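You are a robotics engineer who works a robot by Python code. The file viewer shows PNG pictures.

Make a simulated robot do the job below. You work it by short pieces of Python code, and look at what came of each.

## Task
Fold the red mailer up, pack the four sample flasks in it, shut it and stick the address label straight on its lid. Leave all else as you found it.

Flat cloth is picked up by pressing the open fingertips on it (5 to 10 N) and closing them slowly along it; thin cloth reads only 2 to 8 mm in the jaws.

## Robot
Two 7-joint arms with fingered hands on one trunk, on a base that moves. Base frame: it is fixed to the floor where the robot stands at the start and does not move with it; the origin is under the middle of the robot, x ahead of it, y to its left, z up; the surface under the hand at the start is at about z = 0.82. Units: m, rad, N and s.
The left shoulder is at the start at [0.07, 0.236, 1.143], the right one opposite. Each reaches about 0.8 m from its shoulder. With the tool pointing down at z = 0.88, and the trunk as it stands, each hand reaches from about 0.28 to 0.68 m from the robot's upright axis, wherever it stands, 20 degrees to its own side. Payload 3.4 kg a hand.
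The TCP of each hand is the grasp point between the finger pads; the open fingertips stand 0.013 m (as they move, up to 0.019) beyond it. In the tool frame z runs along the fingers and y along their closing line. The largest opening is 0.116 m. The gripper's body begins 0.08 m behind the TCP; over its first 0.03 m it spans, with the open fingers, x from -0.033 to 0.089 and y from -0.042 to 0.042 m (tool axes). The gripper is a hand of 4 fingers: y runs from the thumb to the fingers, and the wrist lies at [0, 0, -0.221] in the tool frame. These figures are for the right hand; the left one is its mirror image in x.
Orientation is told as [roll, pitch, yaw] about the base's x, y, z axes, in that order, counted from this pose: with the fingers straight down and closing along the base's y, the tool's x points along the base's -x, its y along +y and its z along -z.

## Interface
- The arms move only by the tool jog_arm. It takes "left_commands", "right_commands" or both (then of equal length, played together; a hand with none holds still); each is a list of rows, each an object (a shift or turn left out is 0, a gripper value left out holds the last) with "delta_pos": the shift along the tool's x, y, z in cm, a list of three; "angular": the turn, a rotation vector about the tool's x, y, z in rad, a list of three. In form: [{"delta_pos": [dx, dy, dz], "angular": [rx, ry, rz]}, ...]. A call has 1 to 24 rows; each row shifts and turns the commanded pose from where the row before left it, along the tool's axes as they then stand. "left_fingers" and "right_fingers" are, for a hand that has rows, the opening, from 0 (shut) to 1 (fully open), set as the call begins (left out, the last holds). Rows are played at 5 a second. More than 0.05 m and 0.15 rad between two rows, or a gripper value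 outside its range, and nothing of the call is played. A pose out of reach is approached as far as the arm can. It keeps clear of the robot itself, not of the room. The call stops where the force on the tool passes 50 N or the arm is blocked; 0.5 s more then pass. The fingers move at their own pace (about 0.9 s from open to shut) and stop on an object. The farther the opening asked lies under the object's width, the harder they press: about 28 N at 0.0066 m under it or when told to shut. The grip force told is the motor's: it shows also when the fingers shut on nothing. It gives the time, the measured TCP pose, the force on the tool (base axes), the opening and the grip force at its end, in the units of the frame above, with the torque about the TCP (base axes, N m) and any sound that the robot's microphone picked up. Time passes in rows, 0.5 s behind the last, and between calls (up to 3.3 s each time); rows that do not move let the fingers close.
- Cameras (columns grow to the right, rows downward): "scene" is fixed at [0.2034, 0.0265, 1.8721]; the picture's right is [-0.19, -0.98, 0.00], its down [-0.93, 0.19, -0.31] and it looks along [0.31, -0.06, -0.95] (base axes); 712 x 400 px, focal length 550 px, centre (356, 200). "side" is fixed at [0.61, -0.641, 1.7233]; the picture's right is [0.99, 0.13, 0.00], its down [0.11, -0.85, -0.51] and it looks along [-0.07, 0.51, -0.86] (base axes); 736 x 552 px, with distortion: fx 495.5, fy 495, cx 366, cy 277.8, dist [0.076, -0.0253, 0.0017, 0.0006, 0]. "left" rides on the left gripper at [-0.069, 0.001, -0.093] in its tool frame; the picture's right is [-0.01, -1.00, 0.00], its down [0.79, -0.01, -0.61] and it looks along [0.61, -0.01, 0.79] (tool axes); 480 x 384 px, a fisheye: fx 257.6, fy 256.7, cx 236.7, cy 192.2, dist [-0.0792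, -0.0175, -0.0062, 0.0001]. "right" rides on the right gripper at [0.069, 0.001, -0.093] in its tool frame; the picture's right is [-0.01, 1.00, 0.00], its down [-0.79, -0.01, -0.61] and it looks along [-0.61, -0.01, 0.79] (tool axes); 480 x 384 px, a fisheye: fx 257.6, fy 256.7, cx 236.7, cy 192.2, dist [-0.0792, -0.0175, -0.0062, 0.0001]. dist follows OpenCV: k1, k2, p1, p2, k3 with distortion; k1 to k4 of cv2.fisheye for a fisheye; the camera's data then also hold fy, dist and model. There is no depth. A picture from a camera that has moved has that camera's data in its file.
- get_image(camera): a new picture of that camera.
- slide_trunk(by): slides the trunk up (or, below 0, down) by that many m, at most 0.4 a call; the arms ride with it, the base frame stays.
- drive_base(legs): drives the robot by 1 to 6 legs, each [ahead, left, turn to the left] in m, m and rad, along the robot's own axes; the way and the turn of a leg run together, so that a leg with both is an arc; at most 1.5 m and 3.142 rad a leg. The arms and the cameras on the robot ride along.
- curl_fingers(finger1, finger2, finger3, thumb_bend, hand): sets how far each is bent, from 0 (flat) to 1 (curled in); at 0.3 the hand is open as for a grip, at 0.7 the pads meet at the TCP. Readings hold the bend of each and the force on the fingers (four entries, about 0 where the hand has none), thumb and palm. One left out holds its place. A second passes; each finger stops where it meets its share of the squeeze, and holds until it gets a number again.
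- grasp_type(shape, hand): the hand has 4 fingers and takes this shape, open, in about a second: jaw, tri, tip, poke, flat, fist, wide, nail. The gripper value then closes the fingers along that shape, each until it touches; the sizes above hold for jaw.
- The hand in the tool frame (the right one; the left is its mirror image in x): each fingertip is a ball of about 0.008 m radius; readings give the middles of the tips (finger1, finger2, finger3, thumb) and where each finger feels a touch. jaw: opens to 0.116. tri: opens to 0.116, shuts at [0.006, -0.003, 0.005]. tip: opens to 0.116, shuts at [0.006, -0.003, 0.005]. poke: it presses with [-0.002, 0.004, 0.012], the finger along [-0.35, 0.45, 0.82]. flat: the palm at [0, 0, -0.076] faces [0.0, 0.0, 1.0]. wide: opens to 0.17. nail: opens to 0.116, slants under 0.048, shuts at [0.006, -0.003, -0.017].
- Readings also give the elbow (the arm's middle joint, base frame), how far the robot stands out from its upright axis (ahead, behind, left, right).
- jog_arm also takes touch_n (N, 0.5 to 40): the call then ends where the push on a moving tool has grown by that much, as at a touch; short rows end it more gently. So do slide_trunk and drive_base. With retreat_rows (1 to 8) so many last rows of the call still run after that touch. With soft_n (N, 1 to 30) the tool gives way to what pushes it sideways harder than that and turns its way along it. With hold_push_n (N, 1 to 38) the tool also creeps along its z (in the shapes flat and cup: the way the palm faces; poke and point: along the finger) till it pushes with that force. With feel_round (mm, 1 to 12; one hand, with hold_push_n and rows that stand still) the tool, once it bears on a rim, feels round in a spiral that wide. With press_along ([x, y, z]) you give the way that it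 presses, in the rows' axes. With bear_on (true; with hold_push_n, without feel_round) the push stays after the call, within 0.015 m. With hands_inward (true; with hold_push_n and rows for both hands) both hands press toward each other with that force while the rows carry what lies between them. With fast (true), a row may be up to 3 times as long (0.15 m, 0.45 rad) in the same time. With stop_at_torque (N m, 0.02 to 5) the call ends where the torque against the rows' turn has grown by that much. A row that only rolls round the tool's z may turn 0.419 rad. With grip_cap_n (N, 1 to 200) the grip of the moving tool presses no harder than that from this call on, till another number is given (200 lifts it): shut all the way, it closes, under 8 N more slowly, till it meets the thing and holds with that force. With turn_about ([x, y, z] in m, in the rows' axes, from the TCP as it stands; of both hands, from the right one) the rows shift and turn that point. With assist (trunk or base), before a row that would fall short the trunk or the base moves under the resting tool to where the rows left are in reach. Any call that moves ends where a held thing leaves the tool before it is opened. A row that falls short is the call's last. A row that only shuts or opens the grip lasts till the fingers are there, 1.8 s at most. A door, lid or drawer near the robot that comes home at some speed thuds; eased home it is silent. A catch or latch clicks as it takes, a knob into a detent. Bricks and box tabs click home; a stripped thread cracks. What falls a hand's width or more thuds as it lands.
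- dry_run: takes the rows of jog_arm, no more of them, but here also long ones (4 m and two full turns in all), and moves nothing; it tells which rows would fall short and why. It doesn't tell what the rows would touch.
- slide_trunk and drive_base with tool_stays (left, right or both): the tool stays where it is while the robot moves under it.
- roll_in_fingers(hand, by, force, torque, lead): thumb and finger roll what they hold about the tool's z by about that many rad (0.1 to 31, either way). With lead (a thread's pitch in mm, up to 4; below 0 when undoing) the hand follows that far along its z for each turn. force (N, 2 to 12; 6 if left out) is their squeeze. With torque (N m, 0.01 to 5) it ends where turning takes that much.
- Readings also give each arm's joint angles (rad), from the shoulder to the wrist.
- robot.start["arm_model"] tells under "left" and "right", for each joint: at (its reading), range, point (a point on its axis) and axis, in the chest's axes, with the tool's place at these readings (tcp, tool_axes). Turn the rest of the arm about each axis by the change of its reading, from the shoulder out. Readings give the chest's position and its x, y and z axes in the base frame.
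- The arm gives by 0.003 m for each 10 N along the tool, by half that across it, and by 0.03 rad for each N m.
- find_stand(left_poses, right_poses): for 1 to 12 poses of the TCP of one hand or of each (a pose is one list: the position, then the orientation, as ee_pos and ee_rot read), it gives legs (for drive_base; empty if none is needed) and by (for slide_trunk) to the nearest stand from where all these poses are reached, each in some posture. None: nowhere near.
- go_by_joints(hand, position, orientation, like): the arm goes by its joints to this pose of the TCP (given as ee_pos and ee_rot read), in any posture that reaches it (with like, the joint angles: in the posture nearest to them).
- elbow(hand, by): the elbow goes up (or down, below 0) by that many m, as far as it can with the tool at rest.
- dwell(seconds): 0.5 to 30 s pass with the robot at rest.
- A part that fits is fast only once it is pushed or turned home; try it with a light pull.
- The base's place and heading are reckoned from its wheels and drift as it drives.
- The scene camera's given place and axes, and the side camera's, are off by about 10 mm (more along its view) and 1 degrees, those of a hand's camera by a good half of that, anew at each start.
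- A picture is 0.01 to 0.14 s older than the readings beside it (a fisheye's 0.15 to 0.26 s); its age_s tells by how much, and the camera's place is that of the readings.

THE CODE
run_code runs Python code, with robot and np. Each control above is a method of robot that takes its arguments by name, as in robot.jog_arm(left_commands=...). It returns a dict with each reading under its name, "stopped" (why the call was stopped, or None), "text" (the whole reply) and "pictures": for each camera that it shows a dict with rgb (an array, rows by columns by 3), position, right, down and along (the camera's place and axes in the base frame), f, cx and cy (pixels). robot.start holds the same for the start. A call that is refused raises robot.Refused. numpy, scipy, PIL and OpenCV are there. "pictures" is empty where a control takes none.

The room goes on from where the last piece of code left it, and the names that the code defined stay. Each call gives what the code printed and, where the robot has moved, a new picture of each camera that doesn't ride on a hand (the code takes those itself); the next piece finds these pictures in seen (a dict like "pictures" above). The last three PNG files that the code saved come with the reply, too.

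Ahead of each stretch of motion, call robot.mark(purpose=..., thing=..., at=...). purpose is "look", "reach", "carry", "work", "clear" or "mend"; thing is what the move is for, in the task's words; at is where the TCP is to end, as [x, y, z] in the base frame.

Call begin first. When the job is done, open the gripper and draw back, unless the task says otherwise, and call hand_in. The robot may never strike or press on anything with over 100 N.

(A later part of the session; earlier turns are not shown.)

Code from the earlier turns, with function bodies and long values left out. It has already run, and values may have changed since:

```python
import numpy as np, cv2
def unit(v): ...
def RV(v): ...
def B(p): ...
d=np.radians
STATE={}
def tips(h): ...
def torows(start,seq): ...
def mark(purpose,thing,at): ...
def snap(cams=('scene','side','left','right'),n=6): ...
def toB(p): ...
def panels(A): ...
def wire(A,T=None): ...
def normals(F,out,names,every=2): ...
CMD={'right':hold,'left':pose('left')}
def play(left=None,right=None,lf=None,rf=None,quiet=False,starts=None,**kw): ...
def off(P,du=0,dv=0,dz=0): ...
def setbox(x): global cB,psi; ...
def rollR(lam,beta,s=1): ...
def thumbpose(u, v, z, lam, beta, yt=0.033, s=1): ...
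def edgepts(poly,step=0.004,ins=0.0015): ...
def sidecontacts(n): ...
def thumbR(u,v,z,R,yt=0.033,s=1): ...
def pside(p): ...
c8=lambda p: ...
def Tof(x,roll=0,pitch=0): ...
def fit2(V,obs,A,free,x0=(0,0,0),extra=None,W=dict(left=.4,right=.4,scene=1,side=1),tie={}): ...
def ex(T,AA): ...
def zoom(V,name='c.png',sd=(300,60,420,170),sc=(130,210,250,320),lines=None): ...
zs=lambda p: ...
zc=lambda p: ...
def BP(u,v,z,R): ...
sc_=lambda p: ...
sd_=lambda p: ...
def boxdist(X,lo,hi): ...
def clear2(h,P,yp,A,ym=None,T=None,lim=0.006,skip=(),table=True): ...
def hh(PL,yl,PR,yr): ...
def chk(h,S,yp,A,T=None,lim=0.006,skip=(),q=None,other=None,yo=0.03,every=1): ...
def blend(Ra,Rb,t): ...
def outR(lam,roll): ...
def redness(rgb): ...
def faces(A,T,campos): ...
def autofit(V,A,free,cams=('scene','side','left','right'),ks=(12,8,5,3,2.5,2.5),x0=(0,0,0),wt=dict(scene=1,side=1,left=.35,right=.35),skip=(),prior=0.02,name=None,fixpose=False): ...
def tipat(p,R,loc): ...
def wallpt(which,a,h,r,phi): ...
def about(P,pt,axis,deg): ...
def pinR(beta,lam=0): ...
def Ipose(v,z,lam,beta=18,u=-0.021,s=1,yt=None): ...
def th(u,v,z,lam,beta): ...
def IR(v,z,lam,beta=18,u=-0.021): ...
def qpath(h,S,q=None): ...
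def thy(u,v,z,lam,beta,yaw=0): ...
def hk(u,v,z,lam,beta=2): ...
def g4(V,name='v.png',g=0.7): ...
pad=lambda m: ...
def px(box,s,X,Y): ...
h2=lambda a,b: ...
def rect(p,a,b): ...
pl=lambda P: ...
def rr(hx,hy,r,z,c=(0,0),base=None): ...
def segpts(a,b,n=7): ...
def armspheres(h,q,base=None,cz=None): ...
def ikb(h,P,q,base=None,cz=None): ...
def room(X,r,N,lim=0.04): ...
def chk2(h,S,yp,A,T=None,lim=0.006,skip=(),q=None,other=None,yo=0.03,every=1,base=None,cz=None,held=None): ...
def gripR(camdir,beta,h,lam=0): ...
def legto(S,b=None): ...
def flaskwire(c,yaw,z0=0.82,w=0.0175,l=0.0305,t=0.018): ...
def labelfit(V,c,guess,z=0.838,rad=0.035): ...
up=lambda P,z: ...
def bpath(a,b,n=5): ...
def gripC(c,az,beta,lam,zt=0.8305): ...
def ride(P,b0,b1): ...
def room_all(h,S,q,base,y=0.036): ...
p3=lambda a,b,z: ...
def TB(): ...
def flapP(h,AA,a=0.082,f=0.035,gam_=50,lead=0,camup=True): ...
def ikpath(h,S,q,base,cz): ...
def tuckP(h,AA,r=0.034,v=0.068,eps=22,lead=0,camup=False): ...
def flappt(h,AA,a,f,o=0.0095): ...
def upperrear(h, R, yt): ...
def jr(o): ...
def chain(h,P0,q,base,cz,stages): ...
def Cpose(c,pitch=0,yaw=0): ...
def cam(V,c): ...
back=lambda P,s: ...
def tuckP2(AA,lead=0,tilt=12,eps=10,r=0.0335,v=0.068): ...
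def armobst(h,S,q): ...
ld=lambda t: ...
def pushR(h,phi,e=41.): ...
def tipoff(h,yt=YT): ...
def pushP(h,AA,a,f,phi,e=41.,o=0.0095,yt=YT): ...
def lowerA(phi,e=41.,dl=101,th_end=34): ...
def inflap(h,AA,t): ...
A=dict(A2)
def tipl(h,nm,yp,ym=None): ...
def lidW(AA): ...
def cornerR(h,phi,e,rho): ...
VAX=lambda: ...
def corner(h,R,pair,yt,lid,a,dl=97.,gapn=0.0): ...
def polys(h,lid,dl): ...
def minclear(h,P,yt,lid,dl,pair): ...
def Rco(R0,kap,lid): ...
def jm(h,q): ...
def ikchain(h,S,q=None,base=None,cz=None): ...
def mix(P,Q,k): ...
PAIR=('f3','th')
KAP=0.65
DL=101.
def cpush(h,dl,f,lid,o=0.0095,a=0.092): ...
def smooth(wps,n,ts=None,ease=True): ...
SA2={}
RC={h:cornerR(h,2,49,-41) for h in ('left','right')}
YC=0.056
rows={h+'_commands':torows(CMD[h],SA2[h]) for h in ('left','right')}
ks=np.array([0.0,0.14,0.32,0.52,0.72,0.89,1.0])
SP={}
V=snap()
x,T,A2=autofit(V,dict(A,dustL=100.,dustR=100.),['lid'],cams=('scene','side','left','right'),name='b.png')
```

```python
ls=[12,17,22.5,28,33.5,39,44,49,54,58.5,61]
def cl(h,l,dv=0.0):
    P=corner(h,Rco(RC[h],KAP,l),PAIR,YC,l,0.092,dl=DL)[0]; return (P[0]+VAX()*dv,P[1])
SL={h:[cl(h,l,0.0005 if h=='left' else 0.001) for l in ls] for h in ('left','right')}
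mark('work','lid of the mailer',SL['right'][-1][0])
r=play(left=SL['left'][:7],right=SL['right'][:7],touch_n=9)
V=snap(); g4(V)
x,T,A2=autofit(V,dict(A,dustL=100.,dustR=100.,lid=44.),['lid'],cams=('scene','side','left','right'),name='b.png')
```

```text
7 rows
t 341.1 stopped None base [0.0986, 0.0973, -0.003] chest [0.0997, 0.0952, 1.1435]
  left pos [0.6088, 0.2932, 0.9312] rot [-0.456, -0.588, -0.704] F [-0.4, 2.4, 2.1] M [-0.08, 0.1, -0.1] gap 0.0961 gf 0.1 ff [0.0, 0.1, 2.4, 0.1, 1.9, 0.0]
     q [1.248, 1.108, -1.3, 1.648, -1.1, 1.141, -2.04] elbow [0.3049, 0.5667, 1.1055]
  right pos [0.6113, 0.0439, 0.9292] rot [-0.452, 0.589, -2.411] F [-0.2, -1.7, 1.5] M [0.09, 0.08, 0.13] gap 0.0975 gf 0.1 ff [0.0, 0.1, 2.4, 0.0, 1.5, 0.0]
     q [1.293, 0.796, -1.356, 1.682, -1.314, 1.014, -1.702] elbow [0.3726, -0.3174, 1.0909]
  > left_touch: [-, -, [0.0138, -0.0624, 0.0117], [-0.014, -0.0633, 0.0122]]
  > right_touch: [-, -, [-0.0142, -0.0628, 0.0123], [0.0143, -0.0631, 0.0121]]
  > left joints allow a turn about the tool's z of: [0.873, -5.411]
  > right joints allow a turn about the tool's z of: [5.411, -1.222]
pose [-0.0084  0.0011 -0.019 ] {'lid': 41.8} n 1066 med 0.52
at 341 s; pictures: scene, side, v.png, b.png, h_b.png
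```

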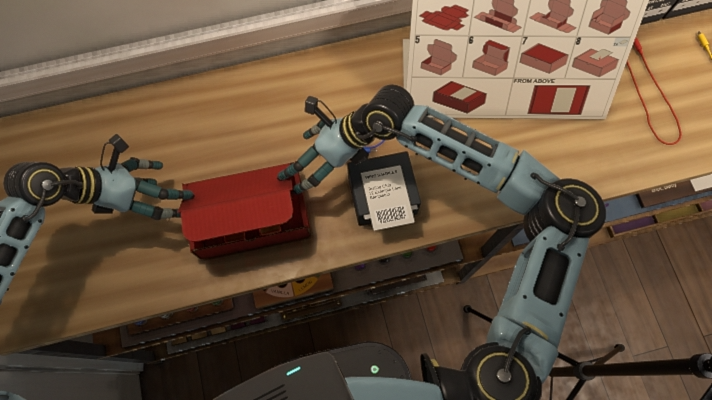

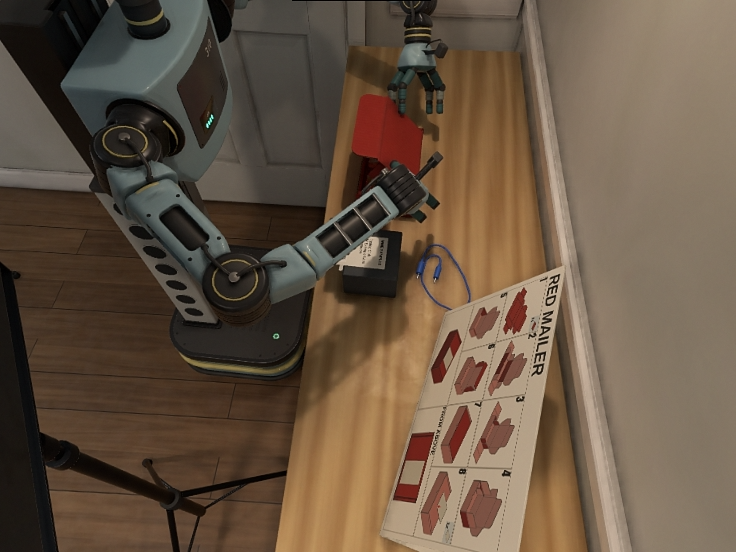

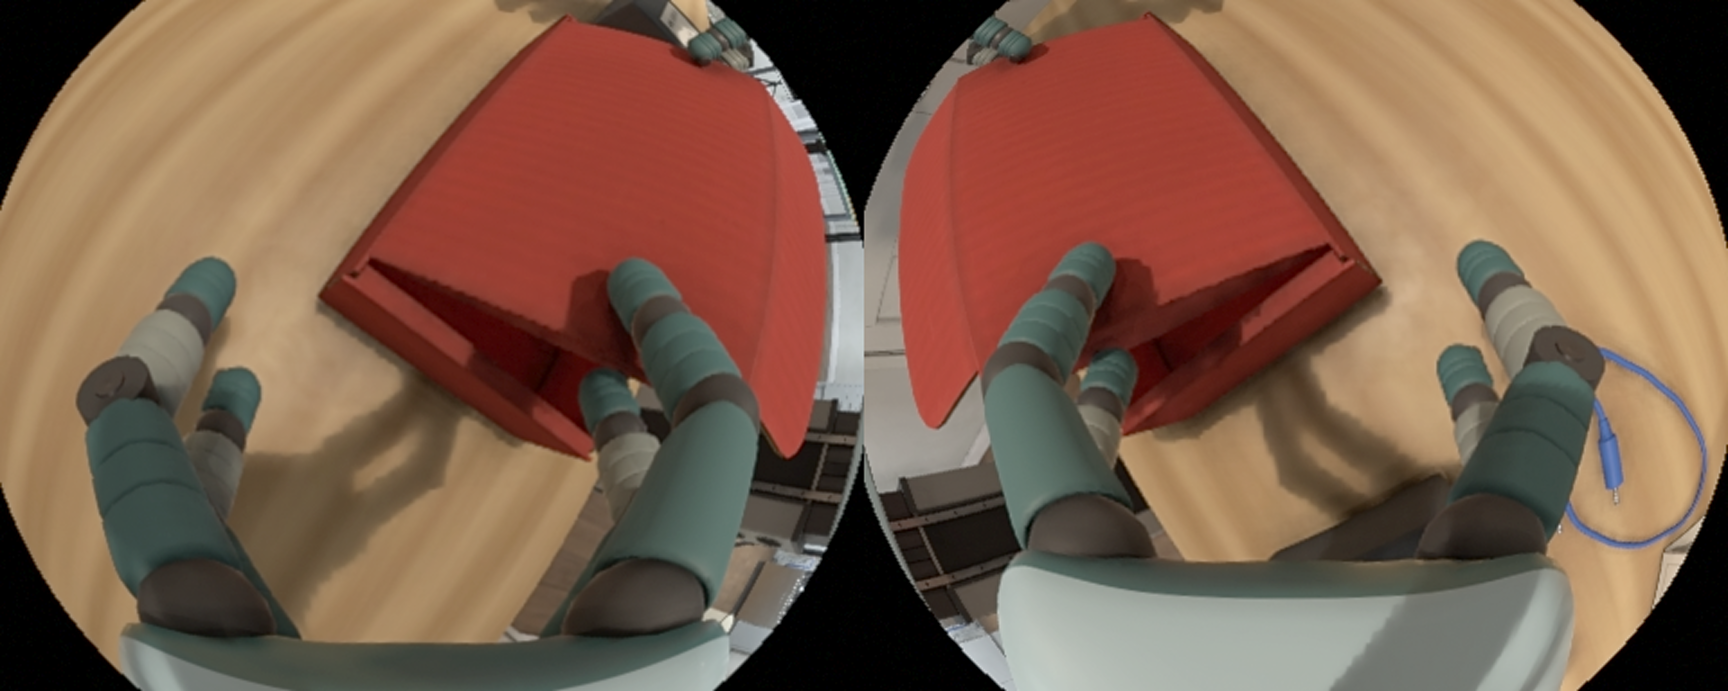

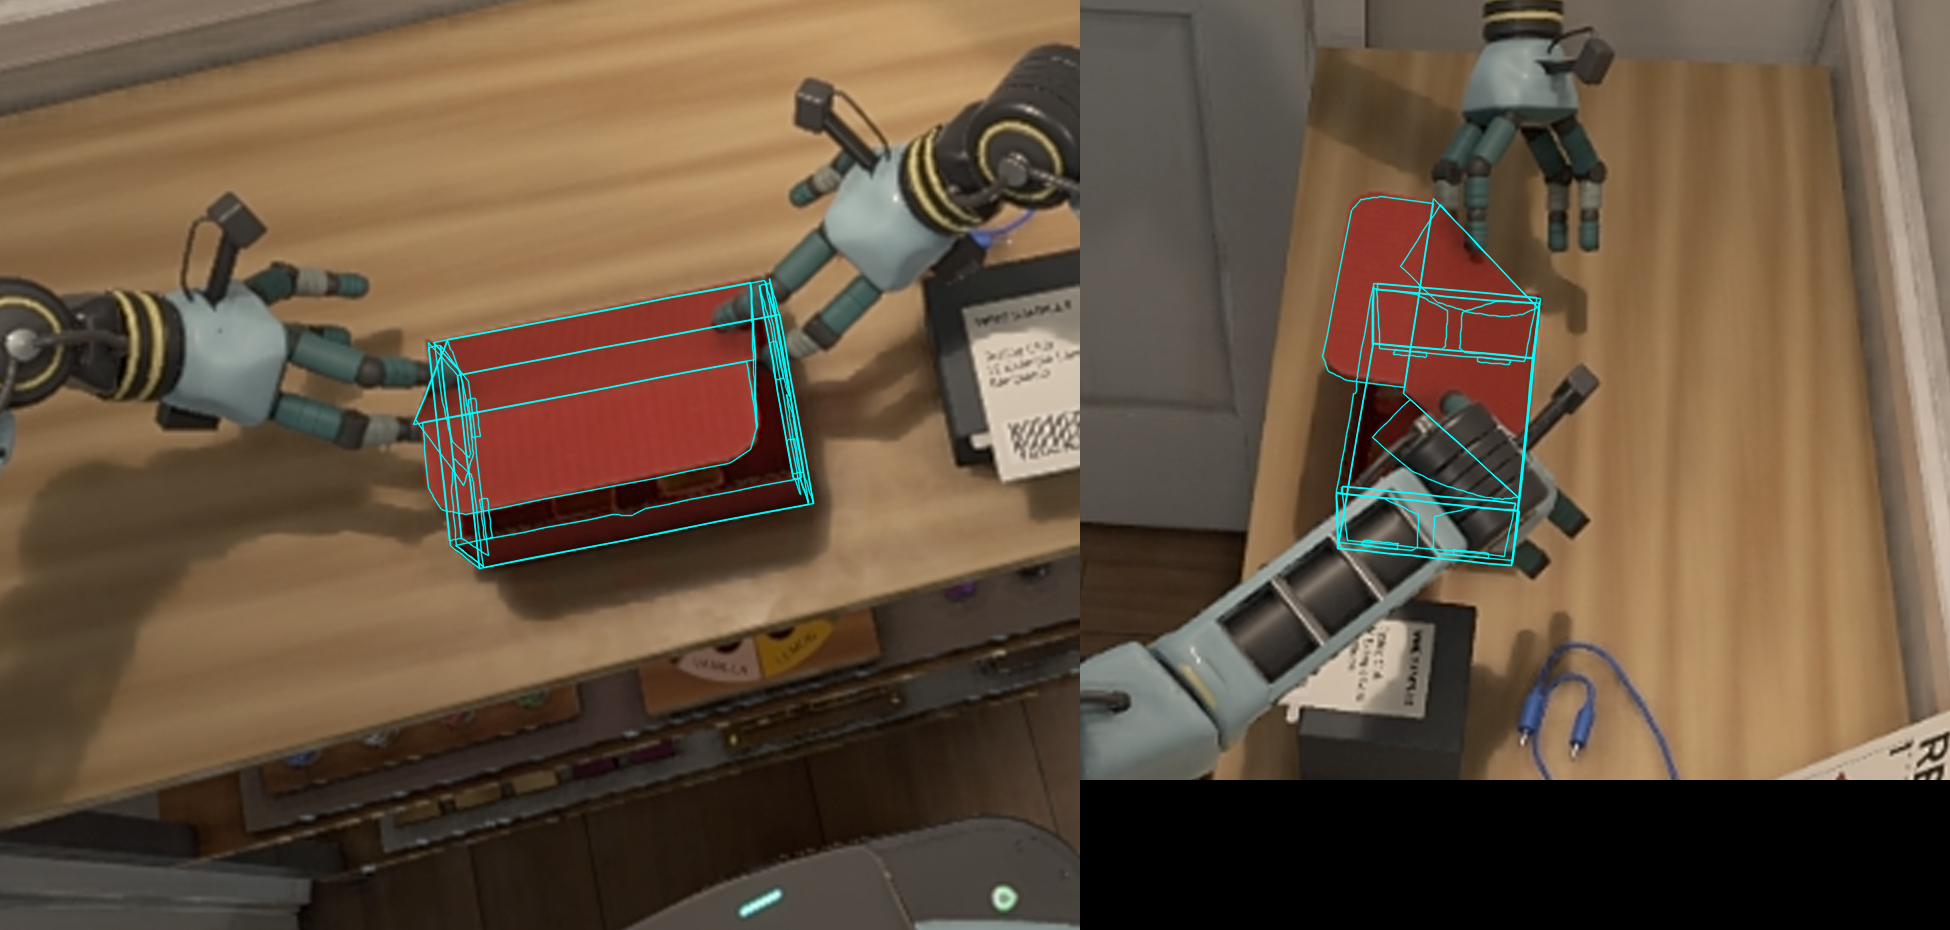

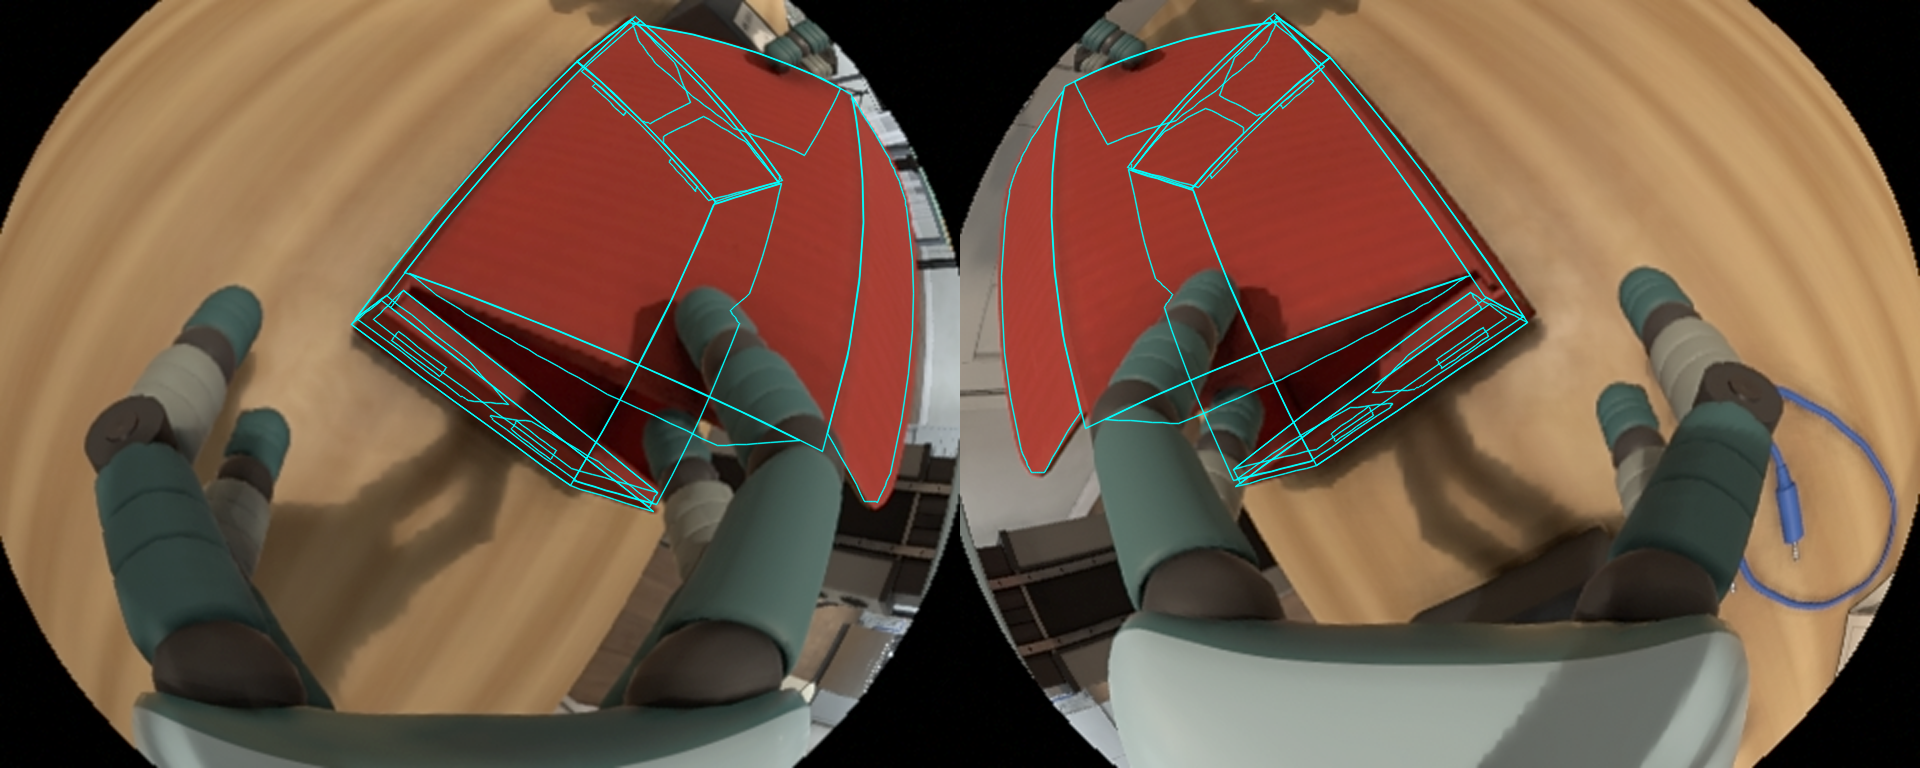

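```python
setbox(x); A.update(lid=42.,dustL=101.,dustR=99.)
def inlid(AA,t):
    q=np.linalg.inv(lidW(AA))@np.r_[t,1]; return np.array([q[0]-0.131,q[1],-q[2]-0.0015])
HINGE=np.array([0.0665,0,0.0635])
for h in ('left','right'):
    T4=np.array(tips(h)); print(h,'flap tip',(1000*inflap(h,A,T4[2])).round(1),'lid tip',(1000*inlid(A,T4[3])).round(1),'cmd',(1000*inlid(A,CMD[h][0]+CMD[h][1]@tipl(h,'th',YC))).round(1))
print(toB(lidW(A)[:3,:3]@[0.131,0,-0.0015]+lidW(A)[:3,3]),toB(lidW(dict(A,lid=80))[:3,:3]@[0.131,0,-0.0015]+lidW(dict(A,lid=80))[:3,3]))
def arc(h,P0,loc,l0,l1,kap):
    """the tool point loc rides with the lid from angle l0 to l1; the hand turns by kap of that"""
    W0,W1=lidW(dict(A,lid=l0)),lidW(dict(A,lid=l1)); p=(W1@np.linalg.inv(W0)@np.r_[P0[0]+P0[1]@loc,1])[:3]
    R=RV(-VAX()*d(kap*(l1-l0)))@P0[1]; return (p-R@loc,R)
SL={h:[arc(h,CMD[h],tipl(h,'th',YC),42,l,0.7) for l in (45,50,55,59,61.5)] for h in ('left','right')}
for h in SL: print([clear2(h,P,YC,dict(A,lid=l),lim=0.007) for P,l in zip(SL[h],(45,50,55,59,61.5))])
r=play(left=SL['left'],right=SL['right'],touch_n=9)
V=snap(); g4(V)
x,T,A2=autofit(V,dict(A,lid=61.),['lid'],cams=('scene','side','left','right'),name='b.png')
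```

```text
box [0.5621 0.168  0.823 ] -0.0119
left flap tip [89.8 19.3  9.4] lid tip [89.9 82.2 11.1] cmd [85.9 81.4 11.4]
right flap tip [85.9 18.4  9. ] lid tip [ 85.  -80.6  11.9] cmd [ 84.  -81.2  13.7]
[ 6.65531993e-02 -1.37661231e-17  6.24984404e-02] [ 6.65531993e-02 -1.37661231e-17  6.24984404e-02]
['tht-lid:2 f3d-dustL:6 f3t-dustL:-1', 'tht-lid:2 f3d-dustL:6 f3t-dustL:-1', 'tht-lid:2 f3d-dustL:6 f3t-dustL:-1', 'tht-lid:2 f3d-dustL:6 f3t-dustL:-1', 'tht-lid:2 f3d-dustL:6 f3t-dustL:-1']
['tht-lid:4 f3d-dustR:6 f3t-dustR:-1', 'tht-lid:4 f3d-dustR:6 f3t-dustR:-1', 'tht-lid:4 f3d-dustR:6 f3t-dustR:-1', 'tht-lid:4 f3d-dustR:6 f3t-dustR:-1', 'tht-lid:4 f3d-dustR:6 f3t-dustR:-1']
5 rows
t 342.9 stopped None base [0.0986, 0.0973, -0.003] chest [0.1, 0.0951, 1.1435]
  left pos [0.5913, 0.294, 0.9185] rot [-0.244, -0.76, -0.831] F [0.5, 3.2, 2.0] M [-0.04, 0.03, -0.09] gap 0.097 gf 0.3 ff [0.0, 0.0, 3.0, 0.0, 2.6, 0.0]
     q [1.145, 1.278, -1.295, 1.89, -1.189, 0.853, -2.128] elbow [0.2649, 0.5869, 1.107]
  right pos [0.5948, 0.0438, 0.9174] rot [-0.227, 0.754, -2.27] F [-0.1, -3.3, 1.4] M [0.01, 0.06, 0.14] gap 0.097 gf 0.1 ff [0.0, 0.0, 3.3, 0.0, 1.5, 0.0]
     q [1.244, 0.922, -1.401, 1.929, -1.587, 0.792, -1.623] elbow [0.347, -0.3443, 1.0888]
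  > left_touch: [-, -, [0.0141, -0.0597, 0.0117], [-0.0133, -0.0632, 0.0123]]
  > right_touch: [-, -, [-0.0145, -0.0598, 0.0121], [0.0138, -0.0623, 0.0119]]
  > left joints allow a turn about the tool's z of: [0.873, -5.236]
  > right joints allow a turn about the tool's z of: [4.538, -1.396]
pose [-0.0013  0.0012  0.0084] {'lid': 59.7} n 925 med 0.56
at 343 s; pictures: scene, side, v.png, b.png, h_b.png
```

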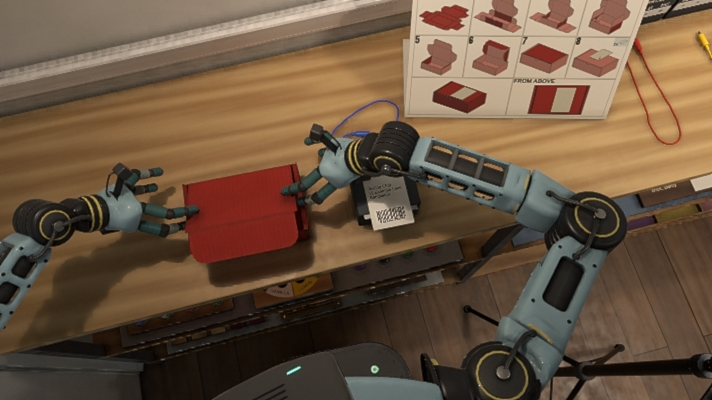

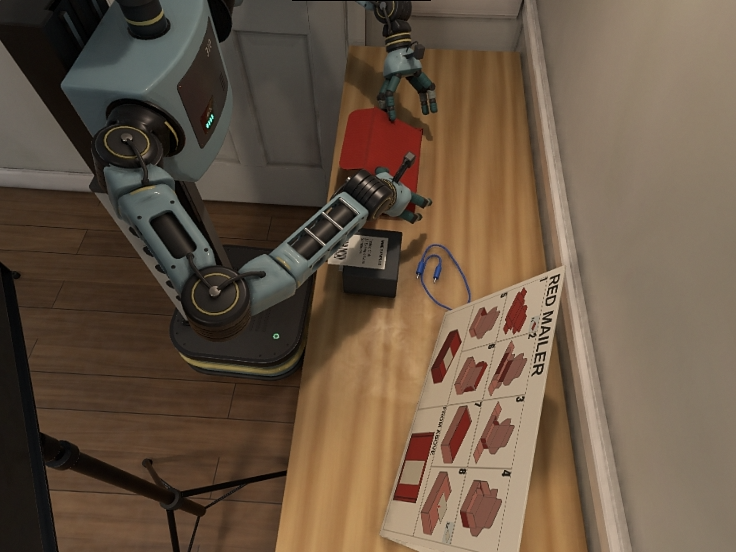

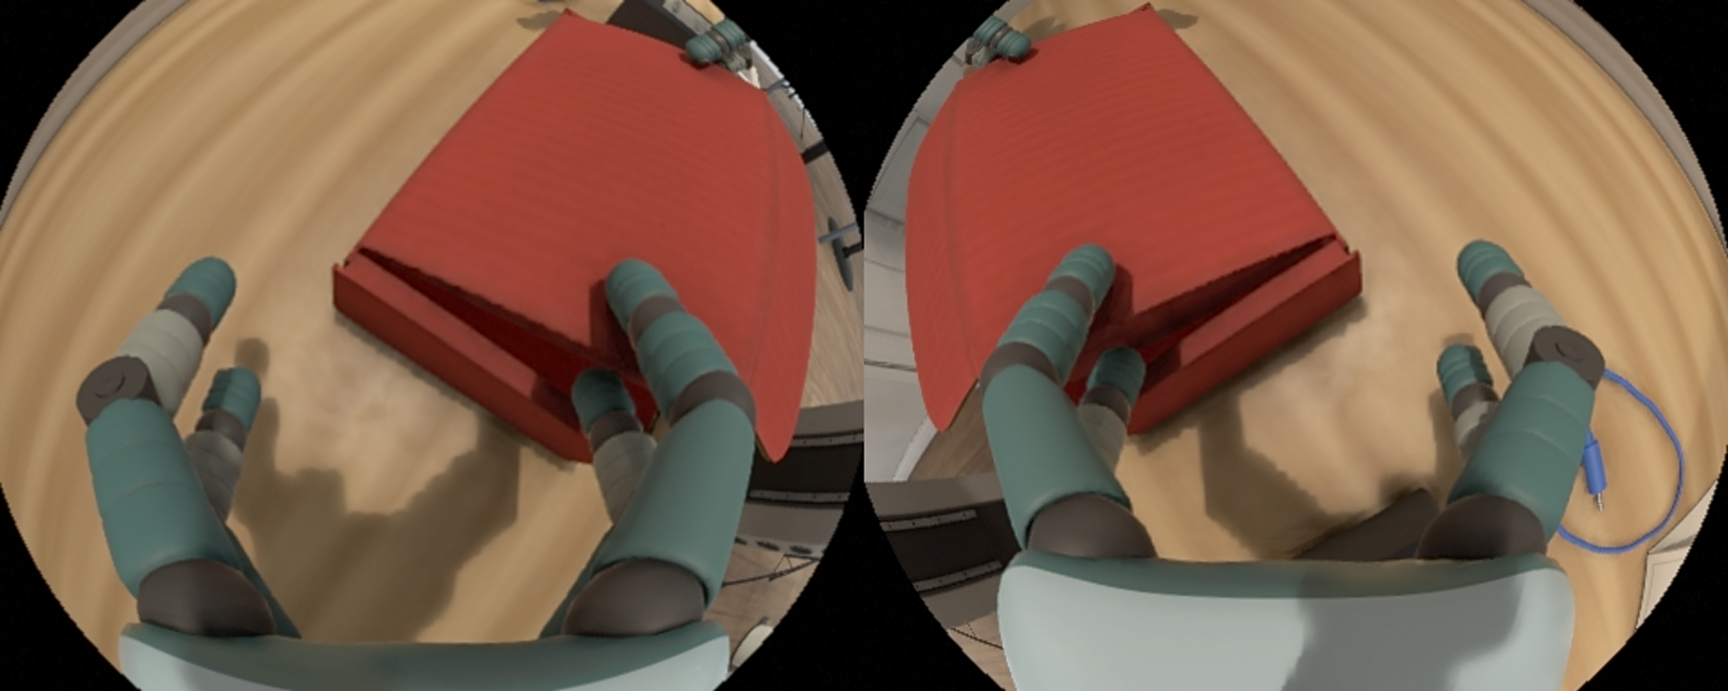

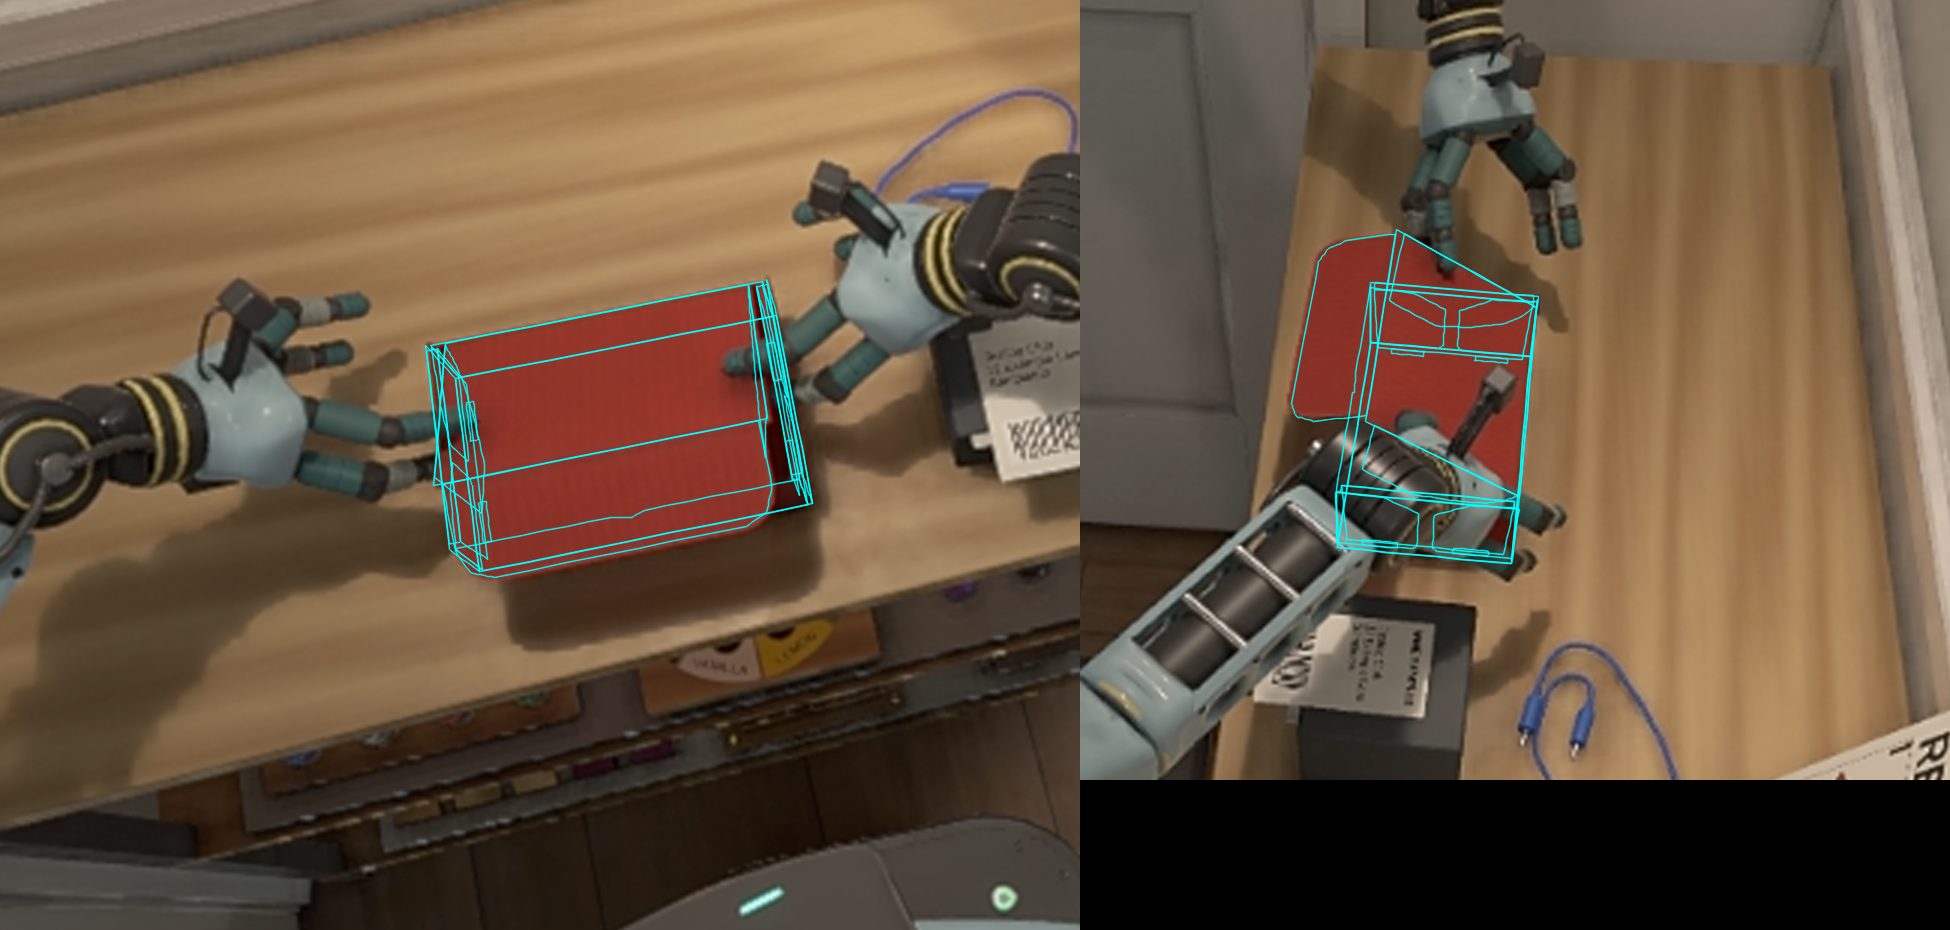

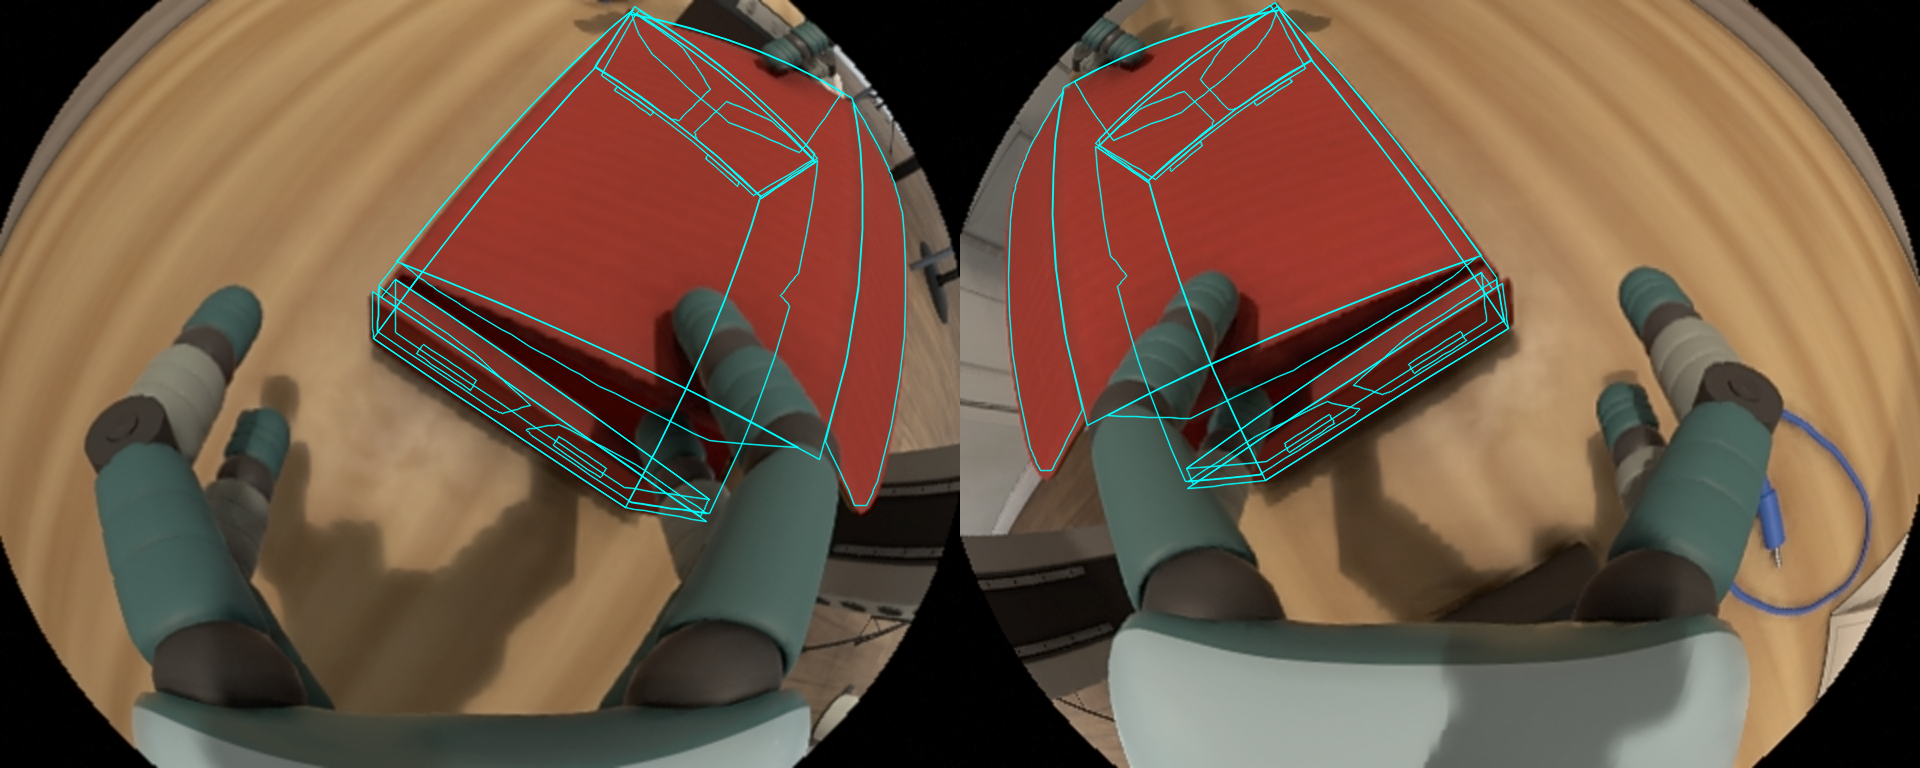

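```python
setbox(x); A.update(lid=59.7,dustL=100.,dustR=100.)
x2,T2,A3=autofit(V,A,['lid','tuck'],cams=('scene','side'),name='c_.png')
Wd=wire(A); 
for n in ('front','back','lid','tuck'): print(n,(1000*np.array([toB(p) for p in Wd[n][:-1]])).round(1).tolist())
def lidpt(AA,a,v,o=0.0095): W=lidW(AA); return W[:3,:3]@np.array([0.131+a,v,-0.0015-o])+W[:3,3]
def tuckpt(AA,r,v,o=0.0095): W=TB()@panels(AA)['tuck'][0]; return W[:3,:3]@np.array([0.261+r,v,-0.0015-o])+W[:3,3]
for tau in (100,105,110,113):
    for l in np.arange(55,75,0.1):
        p=toB(tuckpt(dict(A,lid=l,tuck=tau),0.0585,0,0.0015))
        if p[2]<0.0645: print('tau',tau,'lid %.1f'%l,'outer face u %.1f'%(1000*p[0])); break
from scipy.optimize import brentq
def vgrip(lid,tau,r,S,v=-0.005,on=0.0095,of=0.0095):
    AA=dict(A,lid=lid,tuck=tau); N=tuckpt(AA,r,v,on)
    a=brentq(lambda a:np.linalg.norm(lidpt(AA,a,v,of)-N)-S,0.02,0.128); F=lidpt(AA,a,v,of)
    y=unit(F-N); xx=VAX(); z=np.cross(xx,y); R=np.c_[xx,y,z]
    return ((F+N)/2-0.005*z,R),a,np.degrees(np.arcsin(y[2]))
for S_ in (0.062,0.068):
  for lid,tau,r_ in ((59,45,0.048),(59,60,0.046),(59,75,0.043),(59,90,0.040),(59,100,0.0375),(59,110,0.035),(64,110,0.034),(68,108,0.032)):
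    P,a,t=vgrip(lid,tau,r_,S_); AA=dict(A,lid=lid,tuck=tau,dustL=90,dustR=90)
    print(S_,lid,tau,'a %.0f pitch %.0f'%(1000*a,t),toB(P[0]).round(3),clear2('right',P,S_/2,AA,lim=0.008))
```

```text
box [0.5608 0.1693 0.823 ] -0.0035
pose [ 0.0015  0.0002 -0.0072] {'lid': 65.3, 'tuck': 36.5} n 570 med 0.48
front [[-67.0, -106.0, -1.5], [-67.0, -106.0, 62.5], [-67.0, -10.0, 62.5], [-67.0, 0.0, 52.5], [-67.0, 10.0, 62.5], [-67.0, 106.0, 62.5], [-67.0, 106.0, -1.5]]
back [[67.0, -106.0, -1.5], [66.6, -106.0, 62.5], [66.6, 106.0, 62.5], [67.0, 106.0, -1.5]]
lid [[66.6, -97.0, 62.5], [-46.1, -97.0, 127.3], [-46.1, 97.0, 127.3], [66.6, 97.0, 62.5]]
tuck [[-46.1, -92.0, 127.3], [-83.8, -92.0, 117.1], [-97.3, -86.0, 113.5], [-102.6, -73.0, 112.1], [-102.6, 73.0, 112.1], [-97.3, 86.0, 113.5], [-83.8, 92.0, 117.1], [-46.1, 92.0, 127.3]]
tau 100 lid 63.3 outer face u -67.8
tau 105 lid 62.7 outer face u -62.9
tau 110 lid 62.3 outer face u -57.9
tau 113 lid 62.1 outer face u -54.8
0.062 59 45 a 121 pitch 6 [-0.064 -0.005  0.134] f1t-lid:0 f2t-lid:0 f1t-tuck:4 f2t-tuck:4 f3t-tuck:0 tht-tuck:0
0.062 59 60 a 118 pitch 15 [-0.062 -0.005  0.127] f1t-lid:-0 f2t-lid:-0 f1t-tuck:6 f2t-tuck:6 f3t-tuck:-0 tht-tuck:-0
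0.062 59 75 a 112 pitch 21 [-0.056 -0.005  0.121] f1t-lid:-0 f2t-lid:-0 f3t-tuck:-0 tht-tuck:-0
0.062 59 90 a 102 pitch 22 [-0.047 -0.005  0.116] f1t-lid:-0 f2t-lid:-0 f3t-tuck:-0 tht-tuck:-0
0.062 59 100 a 94 pitch 20 [-0.04  -0.005  0.112] f1t-lid:-0 f2t-lid:-0 f3t-tuck:0 tht-tuck:0
0.062 59 110 a 85 pitch 17 [-0.033 -0.005  0.11 ] f1t-lid:-0 f2t-lid:-0 f3t-tuck:-0 tht-tuck:-0
0.062 64 110 a 84 pitch 21 [-0.036 -0.005  0.101] f1t-lid:0 f2t-lid:0 f3t-tuck:-0 tht-tuck:-0
0.062 68 108 a 84 pitch 22 [-0.039 -0.005  0.095] f3t-front:7 tht-front:7 f1t-lid:0 f2t-lid:0 f3t-tuck:0 tht-tuck:0
0.068 59 45 a 113 pitch 2 [-0.06  -0.005  0.132] f1t-lid:0 f2t-lid:-0 f3t-tuck:0 tht-tuck:0
0.068 59 60 a 110 pitch 10 [-0.058 -0.005  0.125] f1t-lid:-0 f2t-lid:-0 f3t-tuck:-0 tht-tuck:-0
0.068 59 75 a 103 pitch 15 [-0.051 -0.005  0.119] f1t-lid:0 f2t-lid:0 f3t-tuck:0 tht-tuck:0
0.068 59 90 a 93 pitch 16 [-0.043 -0.005  0.113] f1t-lid:0 f2t-lid:0 f3t-tuck:0 tht-tuck:0
0.068 59 100 a 85 pitch 14 [-0.036 -0.005  0.11 ] f1t-lid:-0 f2t-lid:-0 f3t-tuck:-0 tht-tuck:-0
0.068 59 110 a 77 pitch 12 [-0.029 -0.005  0.108] f1t-lid:-0 f2t-lid:-0 f3d-tuck:8 f3t-tuck:-0 thd-tuck:8 tht-tuck:-0
0.068 64 110 a 76 pitch 15 [-0.032 -0.005  0.1  ] f1t-lid:0 f2t-lid:0 f3d-tuck:8 f3t-tuck:-0 thd-tuck:8 tht-tuck:-0
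0.068 68 108 a 76 pitch 17 [-0.035 -0.005  0.094] f3t-front:7 tht-front:7 f1t-lid:0 f2t-lid:0 f3d-tuck:8 f3t-tuck:0 thd-tuck:8 tht-tuck:0
at 343 s; pictures: c_.png, h_c_.png
```

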